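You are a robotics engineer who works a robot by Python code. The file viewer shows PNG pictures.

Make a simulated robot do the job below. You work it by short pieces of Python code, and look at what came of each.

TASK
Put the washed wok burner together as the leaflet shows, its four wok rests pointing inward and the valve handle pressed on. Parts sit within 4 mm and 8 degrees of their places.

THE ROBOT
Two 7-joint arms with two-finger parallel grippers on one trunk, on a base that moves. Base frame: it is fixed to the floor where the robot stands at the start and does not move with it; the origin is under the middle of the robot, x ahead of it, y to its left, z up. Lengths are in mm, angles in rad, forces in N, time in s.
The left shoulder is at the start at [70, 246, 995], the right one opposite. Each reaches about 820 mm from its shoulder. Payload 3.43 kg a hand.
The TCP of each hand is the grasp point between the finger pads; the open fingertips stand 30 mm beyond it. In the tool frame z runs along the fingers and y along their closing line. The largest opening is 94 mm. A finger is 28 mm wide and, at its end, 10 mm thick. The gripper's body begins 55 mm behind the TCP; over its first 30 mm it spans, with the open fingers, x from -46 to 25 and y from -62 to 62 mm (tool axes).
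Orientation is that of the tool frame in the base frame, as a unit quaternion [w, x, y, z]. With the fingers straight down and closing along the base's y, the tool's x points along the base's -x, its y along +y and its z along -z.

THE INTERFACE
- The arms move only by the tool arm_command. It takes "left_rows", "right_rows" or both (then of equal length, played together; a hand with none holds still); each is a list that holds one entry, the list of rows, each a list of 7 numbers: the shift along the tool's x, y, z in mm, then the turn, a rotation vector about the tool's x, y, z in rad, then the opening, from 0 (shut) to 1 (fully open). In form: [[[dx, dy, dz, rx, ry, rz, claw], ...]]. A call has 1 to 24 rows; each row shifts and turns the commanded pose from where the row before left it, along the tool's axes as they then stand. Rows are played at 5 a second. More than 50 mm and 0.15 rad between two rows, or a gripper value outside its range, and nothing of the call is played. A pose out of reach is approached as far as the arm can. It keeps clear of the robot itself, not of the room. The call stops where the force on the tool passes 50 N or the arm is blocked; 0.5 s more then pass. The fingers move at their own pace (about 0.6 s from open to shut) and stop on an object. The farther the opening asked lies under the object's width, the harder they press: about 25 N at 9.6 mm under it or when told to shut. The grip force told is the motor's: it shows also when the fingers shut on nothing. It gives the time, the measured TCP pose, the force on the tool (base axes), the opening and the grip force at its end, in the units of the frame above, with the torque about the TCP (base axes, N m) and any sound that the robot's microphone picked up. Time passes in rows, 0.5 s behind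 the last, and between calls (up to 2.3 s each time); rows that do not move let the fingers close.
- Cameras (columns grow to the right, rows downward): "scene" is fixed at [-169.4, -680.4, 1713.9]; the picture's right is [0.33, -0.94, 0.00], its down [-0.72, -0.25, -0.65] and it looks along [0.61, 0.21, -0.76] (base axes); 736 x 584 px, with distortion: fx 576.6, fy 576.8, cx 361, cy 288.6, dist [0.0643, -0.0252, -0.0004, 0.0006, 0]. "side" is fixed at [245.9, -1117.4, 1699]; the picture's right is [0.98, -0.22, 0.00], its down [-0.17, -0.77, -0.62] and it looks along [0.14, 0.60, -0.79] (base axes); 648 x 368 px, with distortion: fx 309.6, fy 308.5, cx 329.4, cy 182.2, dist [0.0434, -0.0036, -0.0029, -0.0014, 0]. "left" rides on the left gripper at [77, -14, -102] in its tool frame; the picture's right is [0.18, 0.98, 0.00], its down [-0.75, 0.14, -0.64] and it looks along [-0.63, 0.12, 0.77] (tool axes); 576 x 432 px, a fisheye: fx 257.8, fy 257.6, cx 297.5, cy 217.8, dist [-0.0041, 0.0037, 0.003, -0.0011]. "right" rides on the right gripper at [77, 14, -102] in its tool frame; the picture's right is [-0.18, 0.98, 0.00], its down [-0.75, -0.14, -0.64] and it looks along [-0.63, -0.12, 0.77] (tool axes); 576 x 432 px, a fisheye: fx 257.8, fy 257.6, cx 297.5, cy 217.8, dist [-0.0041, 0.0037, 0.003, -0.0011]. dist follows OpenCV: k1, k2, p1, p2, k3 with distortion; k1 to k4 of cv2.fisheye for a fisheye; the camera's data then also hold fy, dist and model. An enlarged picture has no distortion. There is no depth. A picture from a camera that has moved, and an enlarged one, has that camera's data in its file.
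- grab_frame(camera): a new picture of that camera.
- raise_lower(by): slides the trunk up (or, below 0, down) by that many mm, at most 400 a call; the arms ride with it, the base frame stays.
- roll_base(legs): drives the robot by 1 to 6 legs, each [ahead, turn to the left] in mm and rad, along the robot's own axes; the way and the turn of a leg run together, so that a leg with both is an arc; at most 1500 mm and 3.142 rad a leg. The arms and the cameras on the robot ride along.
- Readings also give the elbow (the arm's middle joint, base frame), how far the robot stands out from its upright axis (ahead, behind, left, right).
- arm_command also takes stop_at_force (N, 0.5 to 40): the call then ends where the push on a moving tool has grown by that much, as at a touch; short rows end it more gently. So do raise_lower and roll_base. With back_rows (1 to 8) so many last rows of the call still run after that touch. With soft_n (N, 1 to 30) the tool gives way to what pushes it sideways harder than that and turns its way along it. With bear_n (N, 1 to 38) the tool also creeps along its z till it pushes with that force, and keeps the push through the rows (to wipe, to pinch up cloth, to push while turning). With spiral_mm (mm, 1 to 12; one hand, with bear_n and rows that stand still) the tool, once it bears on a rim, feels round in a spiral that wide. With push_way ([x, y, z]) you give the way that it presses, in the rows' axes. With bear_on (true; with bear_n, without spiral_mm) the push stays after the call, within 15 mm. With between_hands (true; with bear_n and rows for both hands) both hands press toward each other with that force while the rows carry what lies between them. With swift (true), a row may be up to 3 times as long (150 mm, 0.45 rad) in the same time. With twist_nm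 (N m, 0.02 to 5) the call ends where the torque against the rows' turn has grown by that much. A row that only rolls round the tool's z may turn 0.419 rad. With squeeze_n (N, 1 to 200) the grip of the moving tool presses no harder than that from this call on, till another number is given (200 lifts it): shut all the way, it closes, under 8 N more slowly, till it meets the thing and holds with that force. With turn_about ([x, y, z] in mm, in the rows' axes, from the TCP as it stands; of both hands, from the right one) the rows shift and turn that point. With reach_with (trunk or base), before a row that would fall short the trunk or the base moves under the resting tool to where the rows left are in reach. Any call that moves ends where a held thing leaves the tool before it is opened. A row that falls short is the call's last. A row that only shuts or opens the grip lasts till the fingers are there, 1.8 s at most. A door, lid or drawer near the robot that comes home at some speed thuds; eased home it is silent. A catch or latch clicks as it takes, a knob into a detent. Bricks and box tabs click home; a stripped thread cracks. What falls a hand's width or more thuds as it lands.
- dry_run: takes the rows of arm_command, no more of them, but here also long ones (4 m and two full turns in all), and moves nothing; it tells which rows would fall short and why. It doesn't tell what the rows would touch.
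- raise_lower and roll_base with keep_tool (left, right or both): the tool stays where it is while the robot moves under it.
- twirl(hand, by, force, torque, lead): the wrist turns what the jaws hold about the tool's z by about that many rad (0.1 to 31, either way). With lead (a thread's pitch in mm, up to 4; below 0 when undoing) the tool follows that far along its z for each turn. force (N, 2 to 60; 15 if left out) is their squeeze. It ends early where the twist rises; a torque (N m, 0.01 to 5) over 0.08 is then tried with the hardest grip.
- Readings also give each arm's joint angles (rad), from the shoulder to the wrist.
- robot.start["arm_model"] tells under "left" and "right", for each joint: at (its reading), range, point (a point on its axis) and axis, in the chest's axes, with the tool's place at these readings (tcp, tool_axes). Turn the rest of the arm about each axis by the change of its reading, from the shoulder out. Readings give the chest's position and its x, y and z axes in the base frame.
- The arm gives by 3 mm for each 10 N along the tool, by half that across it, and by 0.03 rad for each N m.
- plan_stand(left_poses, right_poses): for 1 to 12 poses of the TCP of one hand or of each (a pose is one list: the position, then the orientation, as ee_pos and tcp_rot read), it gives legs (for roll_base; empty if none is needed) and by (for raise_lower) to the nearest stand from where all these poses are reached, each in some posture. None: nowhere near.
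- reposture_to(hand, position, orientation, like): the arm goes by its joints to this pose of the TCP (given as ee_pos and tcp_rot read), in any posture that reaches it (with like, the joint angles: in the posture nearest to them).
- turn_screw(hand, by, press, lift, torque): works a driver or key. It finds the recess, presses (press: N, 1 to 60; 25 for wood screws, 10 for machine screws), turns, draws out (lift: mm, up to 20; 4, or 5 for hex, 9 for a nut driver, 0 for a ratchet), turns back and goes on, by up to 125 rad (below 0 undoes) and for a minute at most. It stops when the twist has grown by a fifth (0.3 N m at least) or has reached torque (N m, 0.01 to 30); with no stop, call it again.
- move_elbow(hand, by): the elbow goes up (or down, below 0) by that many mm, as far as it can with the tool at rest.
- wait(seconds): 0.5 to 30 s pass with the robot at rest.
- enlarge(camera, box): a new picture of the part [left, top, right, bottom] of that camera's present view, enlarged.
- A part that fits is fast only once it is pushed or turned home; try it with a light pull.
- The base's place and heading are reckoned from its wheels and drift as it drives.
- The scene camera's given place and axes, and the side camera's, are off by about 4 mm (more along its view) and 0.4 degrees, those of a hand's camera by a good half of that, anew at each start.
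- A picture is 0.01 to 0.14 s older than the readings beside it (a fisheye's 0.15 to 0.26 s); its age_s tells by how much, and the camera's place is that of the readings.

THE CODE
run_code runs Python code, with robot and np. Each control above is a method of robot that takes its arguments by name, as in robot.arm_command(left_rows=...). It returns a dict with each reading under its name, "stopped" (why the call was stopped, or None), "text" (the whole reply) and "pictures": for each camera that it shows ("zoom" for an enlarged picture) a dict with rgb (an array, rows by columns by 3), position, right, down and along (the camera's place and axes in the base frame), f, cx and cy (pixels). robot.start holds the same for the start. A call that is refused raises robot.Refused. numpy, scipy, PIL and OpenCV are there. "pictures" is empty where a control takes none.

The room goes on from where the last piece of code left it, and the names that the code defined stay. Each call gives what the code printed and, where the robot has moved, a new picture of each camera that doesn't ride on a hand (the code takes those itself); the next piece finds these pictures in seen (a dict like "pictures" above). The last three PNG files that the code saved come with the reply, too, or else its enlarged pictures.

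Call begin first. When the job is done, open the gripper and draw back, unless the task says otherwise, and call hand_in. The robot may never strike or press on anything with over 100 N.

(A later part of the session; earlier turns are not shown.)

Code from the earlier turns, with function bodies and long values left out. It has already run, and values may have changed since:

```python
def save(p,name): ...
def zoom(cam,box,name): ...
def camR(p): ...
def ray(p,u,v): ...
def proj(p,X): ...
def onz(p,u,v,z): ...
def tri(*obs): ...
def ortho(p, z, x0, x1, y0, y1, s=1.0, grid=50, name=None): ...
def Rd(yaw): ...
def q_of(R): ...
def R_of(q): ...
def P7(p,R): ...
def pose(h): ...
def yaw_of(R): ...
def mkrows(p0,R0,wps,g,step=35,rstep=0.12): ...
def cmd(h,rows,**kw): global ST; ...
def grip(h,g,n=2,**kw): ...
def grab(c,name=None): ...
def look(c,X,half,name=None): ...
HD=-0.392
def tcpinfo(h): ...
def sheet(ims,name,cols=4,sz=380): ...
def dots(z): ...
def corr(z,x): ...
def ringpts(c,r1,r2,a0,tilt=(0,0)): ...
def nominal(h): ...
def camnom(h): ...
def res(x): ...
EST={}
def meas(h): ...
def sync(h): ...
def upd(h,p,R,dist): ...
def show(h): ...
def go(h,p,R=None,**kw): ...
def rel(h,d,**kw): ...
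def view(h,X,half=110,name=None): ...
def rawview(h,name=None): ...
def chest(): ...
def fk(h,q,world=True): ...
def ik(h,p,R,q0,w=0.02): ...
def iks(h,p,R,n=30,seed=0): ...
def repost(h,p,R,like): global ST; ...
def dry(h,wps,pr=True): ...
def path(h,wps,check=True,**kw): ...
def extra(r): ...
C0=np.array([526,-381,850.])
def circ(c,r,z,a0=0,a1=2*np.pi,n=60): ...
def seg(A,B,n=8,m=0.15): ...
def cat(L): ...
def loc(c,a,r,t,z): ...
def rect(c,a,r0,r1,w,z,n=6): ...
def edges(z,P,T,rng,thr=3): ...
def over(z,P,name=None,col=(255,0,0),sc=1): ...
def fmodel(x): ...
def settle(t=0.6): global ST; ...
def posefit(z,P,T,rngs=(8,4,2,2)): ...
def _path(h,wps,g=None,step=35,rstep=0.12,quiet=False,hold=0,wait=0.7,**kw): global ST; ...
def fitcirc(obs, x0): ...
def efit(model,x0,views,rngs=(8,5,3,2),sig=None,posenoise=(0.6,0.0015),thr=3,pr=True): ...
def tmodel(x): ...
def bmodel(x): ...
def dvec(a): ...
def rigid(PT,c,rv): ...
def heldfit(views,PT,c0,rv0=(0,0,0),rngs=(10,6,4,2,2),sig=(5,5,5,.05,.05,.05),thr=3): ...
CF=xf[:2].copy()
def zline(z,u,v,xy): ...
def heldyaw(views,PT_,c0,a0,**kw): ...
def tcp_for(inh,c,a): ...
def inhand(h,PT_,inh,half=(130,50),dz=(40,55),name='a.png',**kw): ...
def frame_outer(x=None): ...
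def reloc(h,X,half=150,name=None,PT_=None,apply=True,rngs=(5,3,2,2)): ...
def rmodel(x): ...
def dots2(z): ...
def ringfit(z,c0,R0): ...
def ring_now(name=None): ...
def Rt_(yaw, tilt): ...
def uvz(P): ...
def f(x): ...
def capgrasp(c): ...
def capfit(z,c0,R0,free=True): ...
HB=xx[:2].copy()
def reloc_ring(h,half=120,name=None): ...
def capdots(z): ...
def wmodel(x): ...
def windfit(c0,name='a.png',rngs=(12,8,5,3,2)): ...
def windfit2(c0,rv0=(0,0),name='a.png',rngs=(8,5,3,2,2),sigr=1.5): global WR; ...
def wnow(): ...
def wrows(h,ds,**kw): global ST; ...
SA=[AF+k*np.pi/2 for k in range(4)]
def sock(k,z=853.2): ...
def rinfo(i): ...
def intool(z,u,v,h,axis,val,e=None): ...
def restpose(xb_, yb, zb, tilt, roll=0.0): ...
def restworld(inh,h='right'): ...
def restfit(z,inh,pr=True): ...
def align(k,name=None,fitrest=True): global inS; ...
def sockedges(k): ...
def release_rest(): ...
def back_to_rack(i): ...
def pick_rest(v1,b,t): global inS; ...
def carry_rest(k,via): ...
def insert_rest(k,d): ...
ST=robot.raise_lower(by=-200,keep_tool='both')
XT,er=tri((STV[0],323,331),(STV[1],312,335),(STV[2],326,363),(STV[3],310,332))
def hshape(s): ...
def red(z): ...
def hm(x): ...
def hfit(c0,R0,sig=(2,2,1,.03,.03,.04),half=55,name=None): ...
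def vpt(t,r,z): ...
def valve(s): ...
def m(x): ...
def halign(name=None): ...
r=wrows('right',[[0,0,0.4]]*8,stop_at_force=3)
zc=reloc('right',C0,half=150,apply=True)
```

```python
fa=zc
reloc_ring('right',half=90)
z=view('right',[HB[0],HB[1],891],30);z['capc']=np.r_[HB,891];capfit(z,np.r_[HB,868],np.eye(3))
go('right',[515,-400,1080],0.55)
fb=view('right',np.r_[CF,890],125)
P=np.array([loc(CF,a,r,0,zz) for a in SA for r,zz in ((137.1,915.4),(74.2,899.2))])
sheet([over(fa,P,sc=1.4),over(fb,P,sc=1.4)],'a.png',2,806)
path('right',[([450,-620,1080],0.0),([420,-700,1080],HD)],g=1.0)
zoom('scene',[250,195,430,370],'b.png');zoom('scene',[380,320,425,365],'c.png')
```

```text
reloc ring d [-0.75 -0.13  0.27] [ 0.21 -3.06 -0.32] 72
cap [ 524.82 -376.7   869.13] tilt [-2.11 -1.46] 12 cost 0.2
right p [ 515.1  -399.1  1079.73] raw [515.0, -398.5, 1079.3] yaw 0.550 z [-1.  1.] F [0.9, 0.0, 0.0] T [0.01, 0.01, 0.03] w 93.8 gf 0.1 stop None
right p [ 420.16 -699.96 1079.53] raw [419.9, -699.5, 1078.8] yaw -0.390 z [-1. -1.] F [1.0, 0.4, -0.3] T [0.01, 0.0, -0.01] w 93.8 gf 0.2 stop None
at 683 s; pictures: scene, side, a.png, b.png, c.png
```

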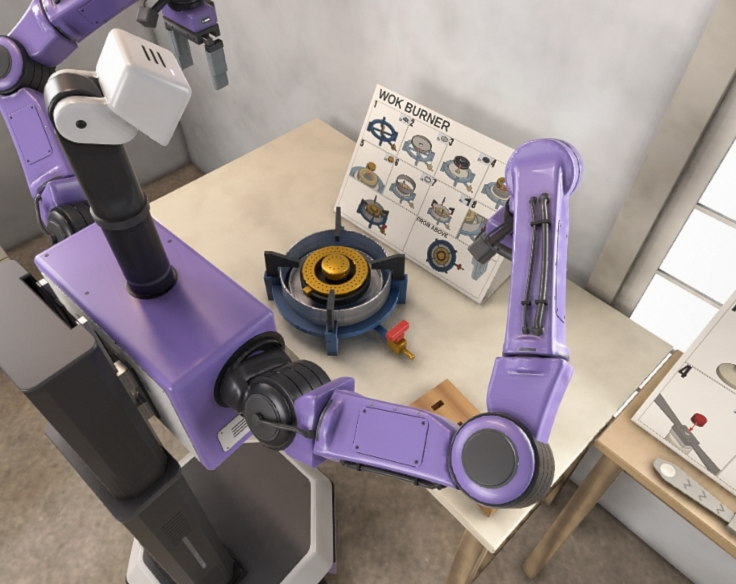

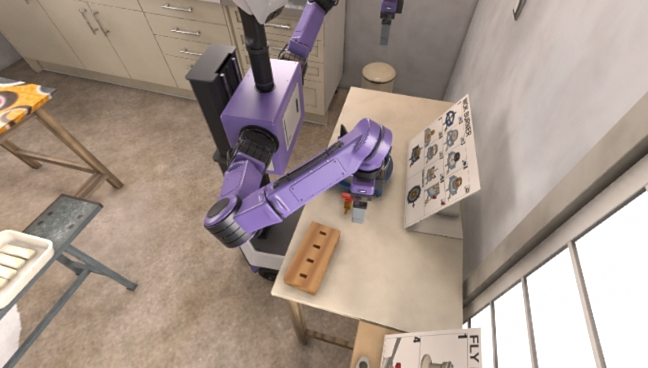

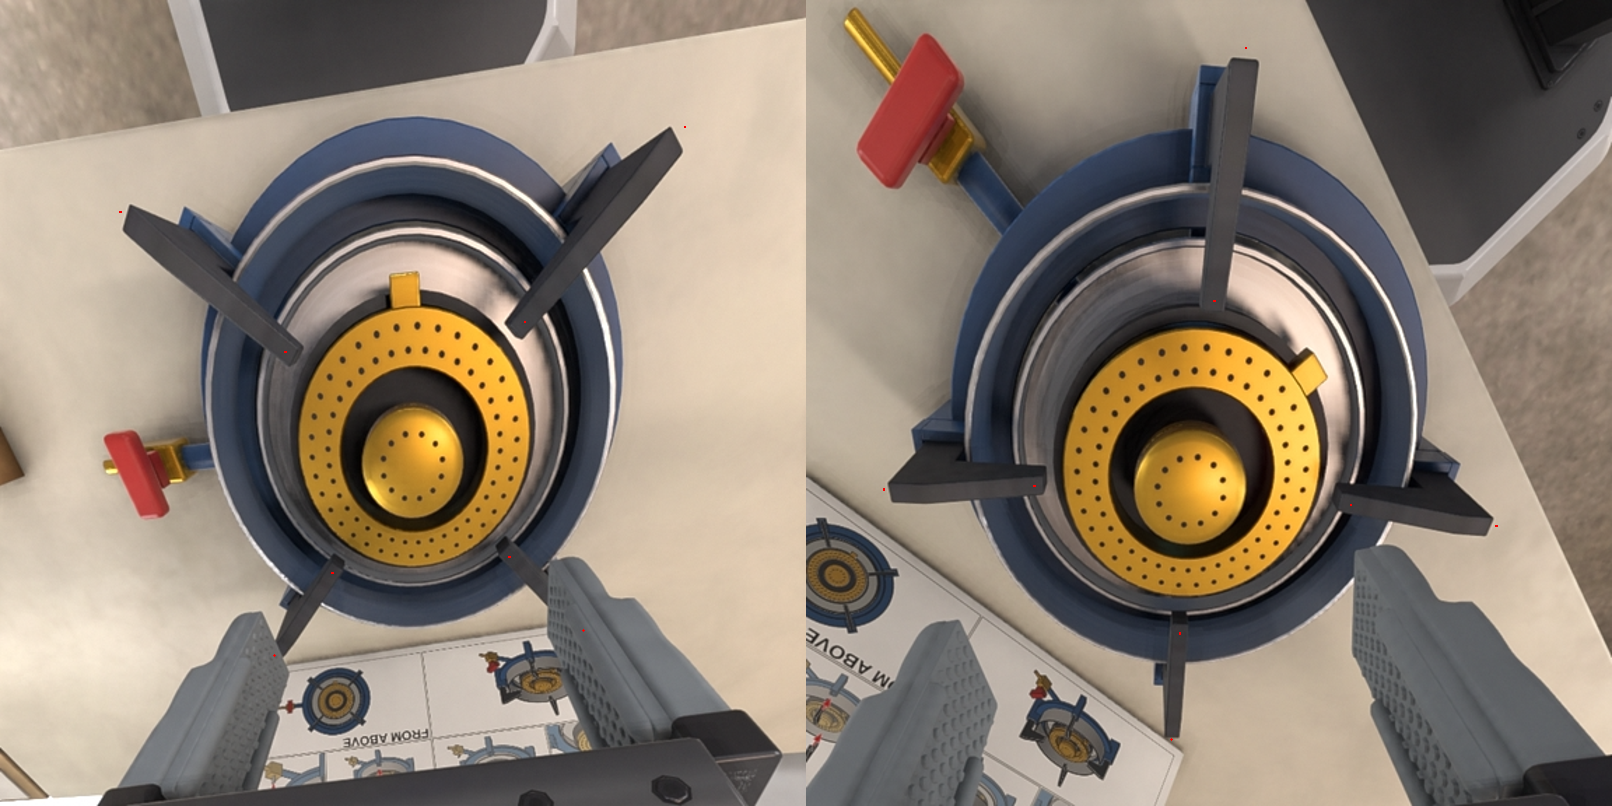

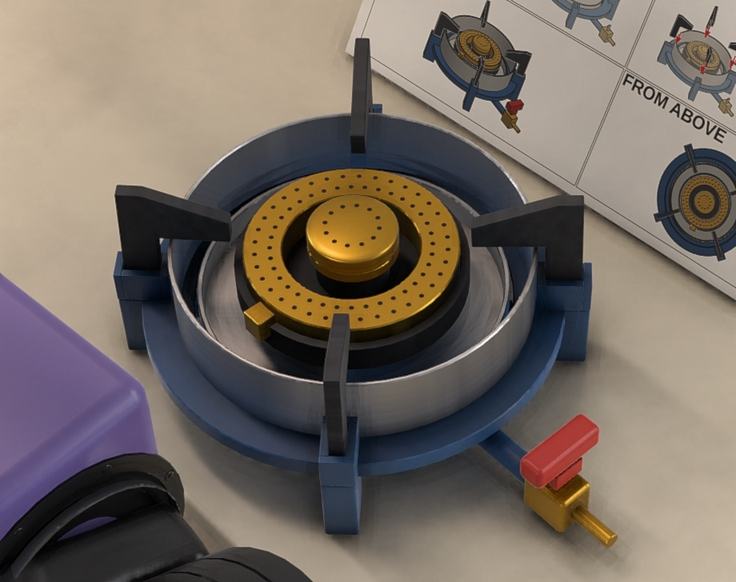

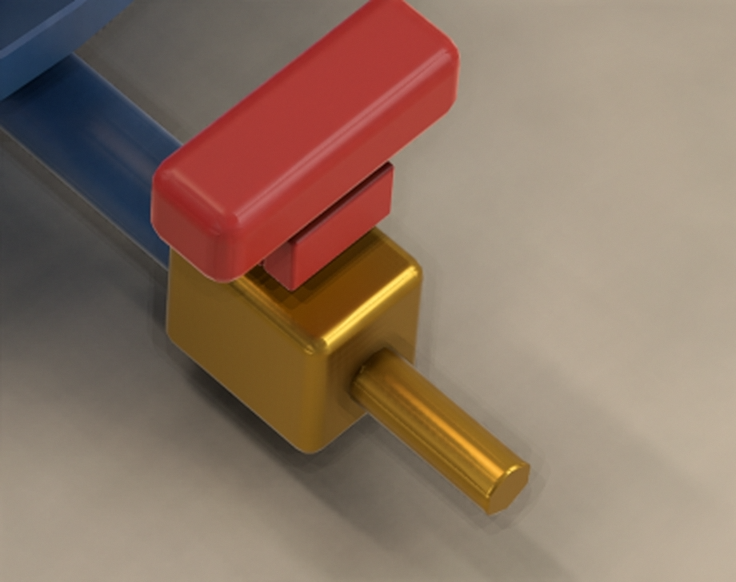

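```python
s=1/1.4
for k,a,b in [(2,(127,218),(438,60)),(1,(677,138),(684,526))]:
    X,er=tri((fa,a[0]*s,a[1]*s),(fb,b[0]*s,b[1]*s));print(k,X-loc(CF,SA[k],137.1,0,915.4),er)
for k,b in [(3,(85,492)),(0,(367,737))]:
    print(k,onz(fb,b[0]*s,b[1]*s,915.4)-loc(CF,SA[k],137.1,0,915.4))
settle(2);print(ST['left_ee_pos'],ST['left_gripper_width'],ST['right_ee_pos'],ST['right_gripper_width'])
```

```text
2 [2.38 0.7  0.29] [0.1, 0.1]
1 [ 1.12 -2.66  0.27] [0.0, 0.0]
3 [0.11 3.02 0.  ]
0 [-2.06  0.35  0.  ]
[682.9, -59.5, 1159.4] 94.0 [420.0, -699.5, 1078.8] 93.8
at 685 s; pictures: scene, side
```

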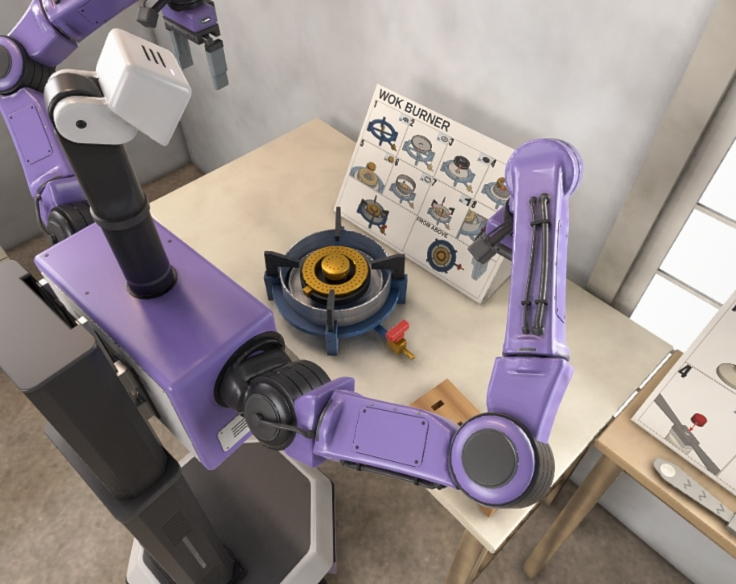

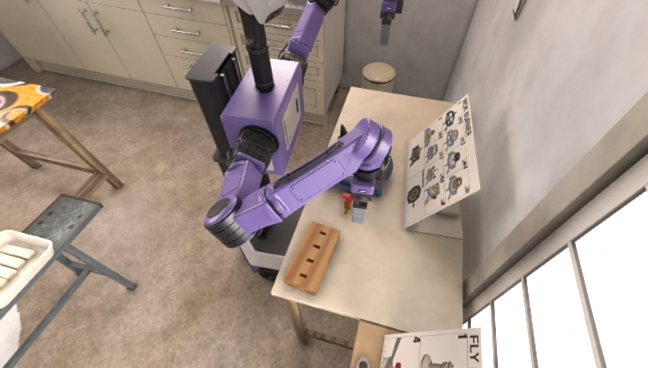

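Request:
hand_in()

```text
Handed in.
```

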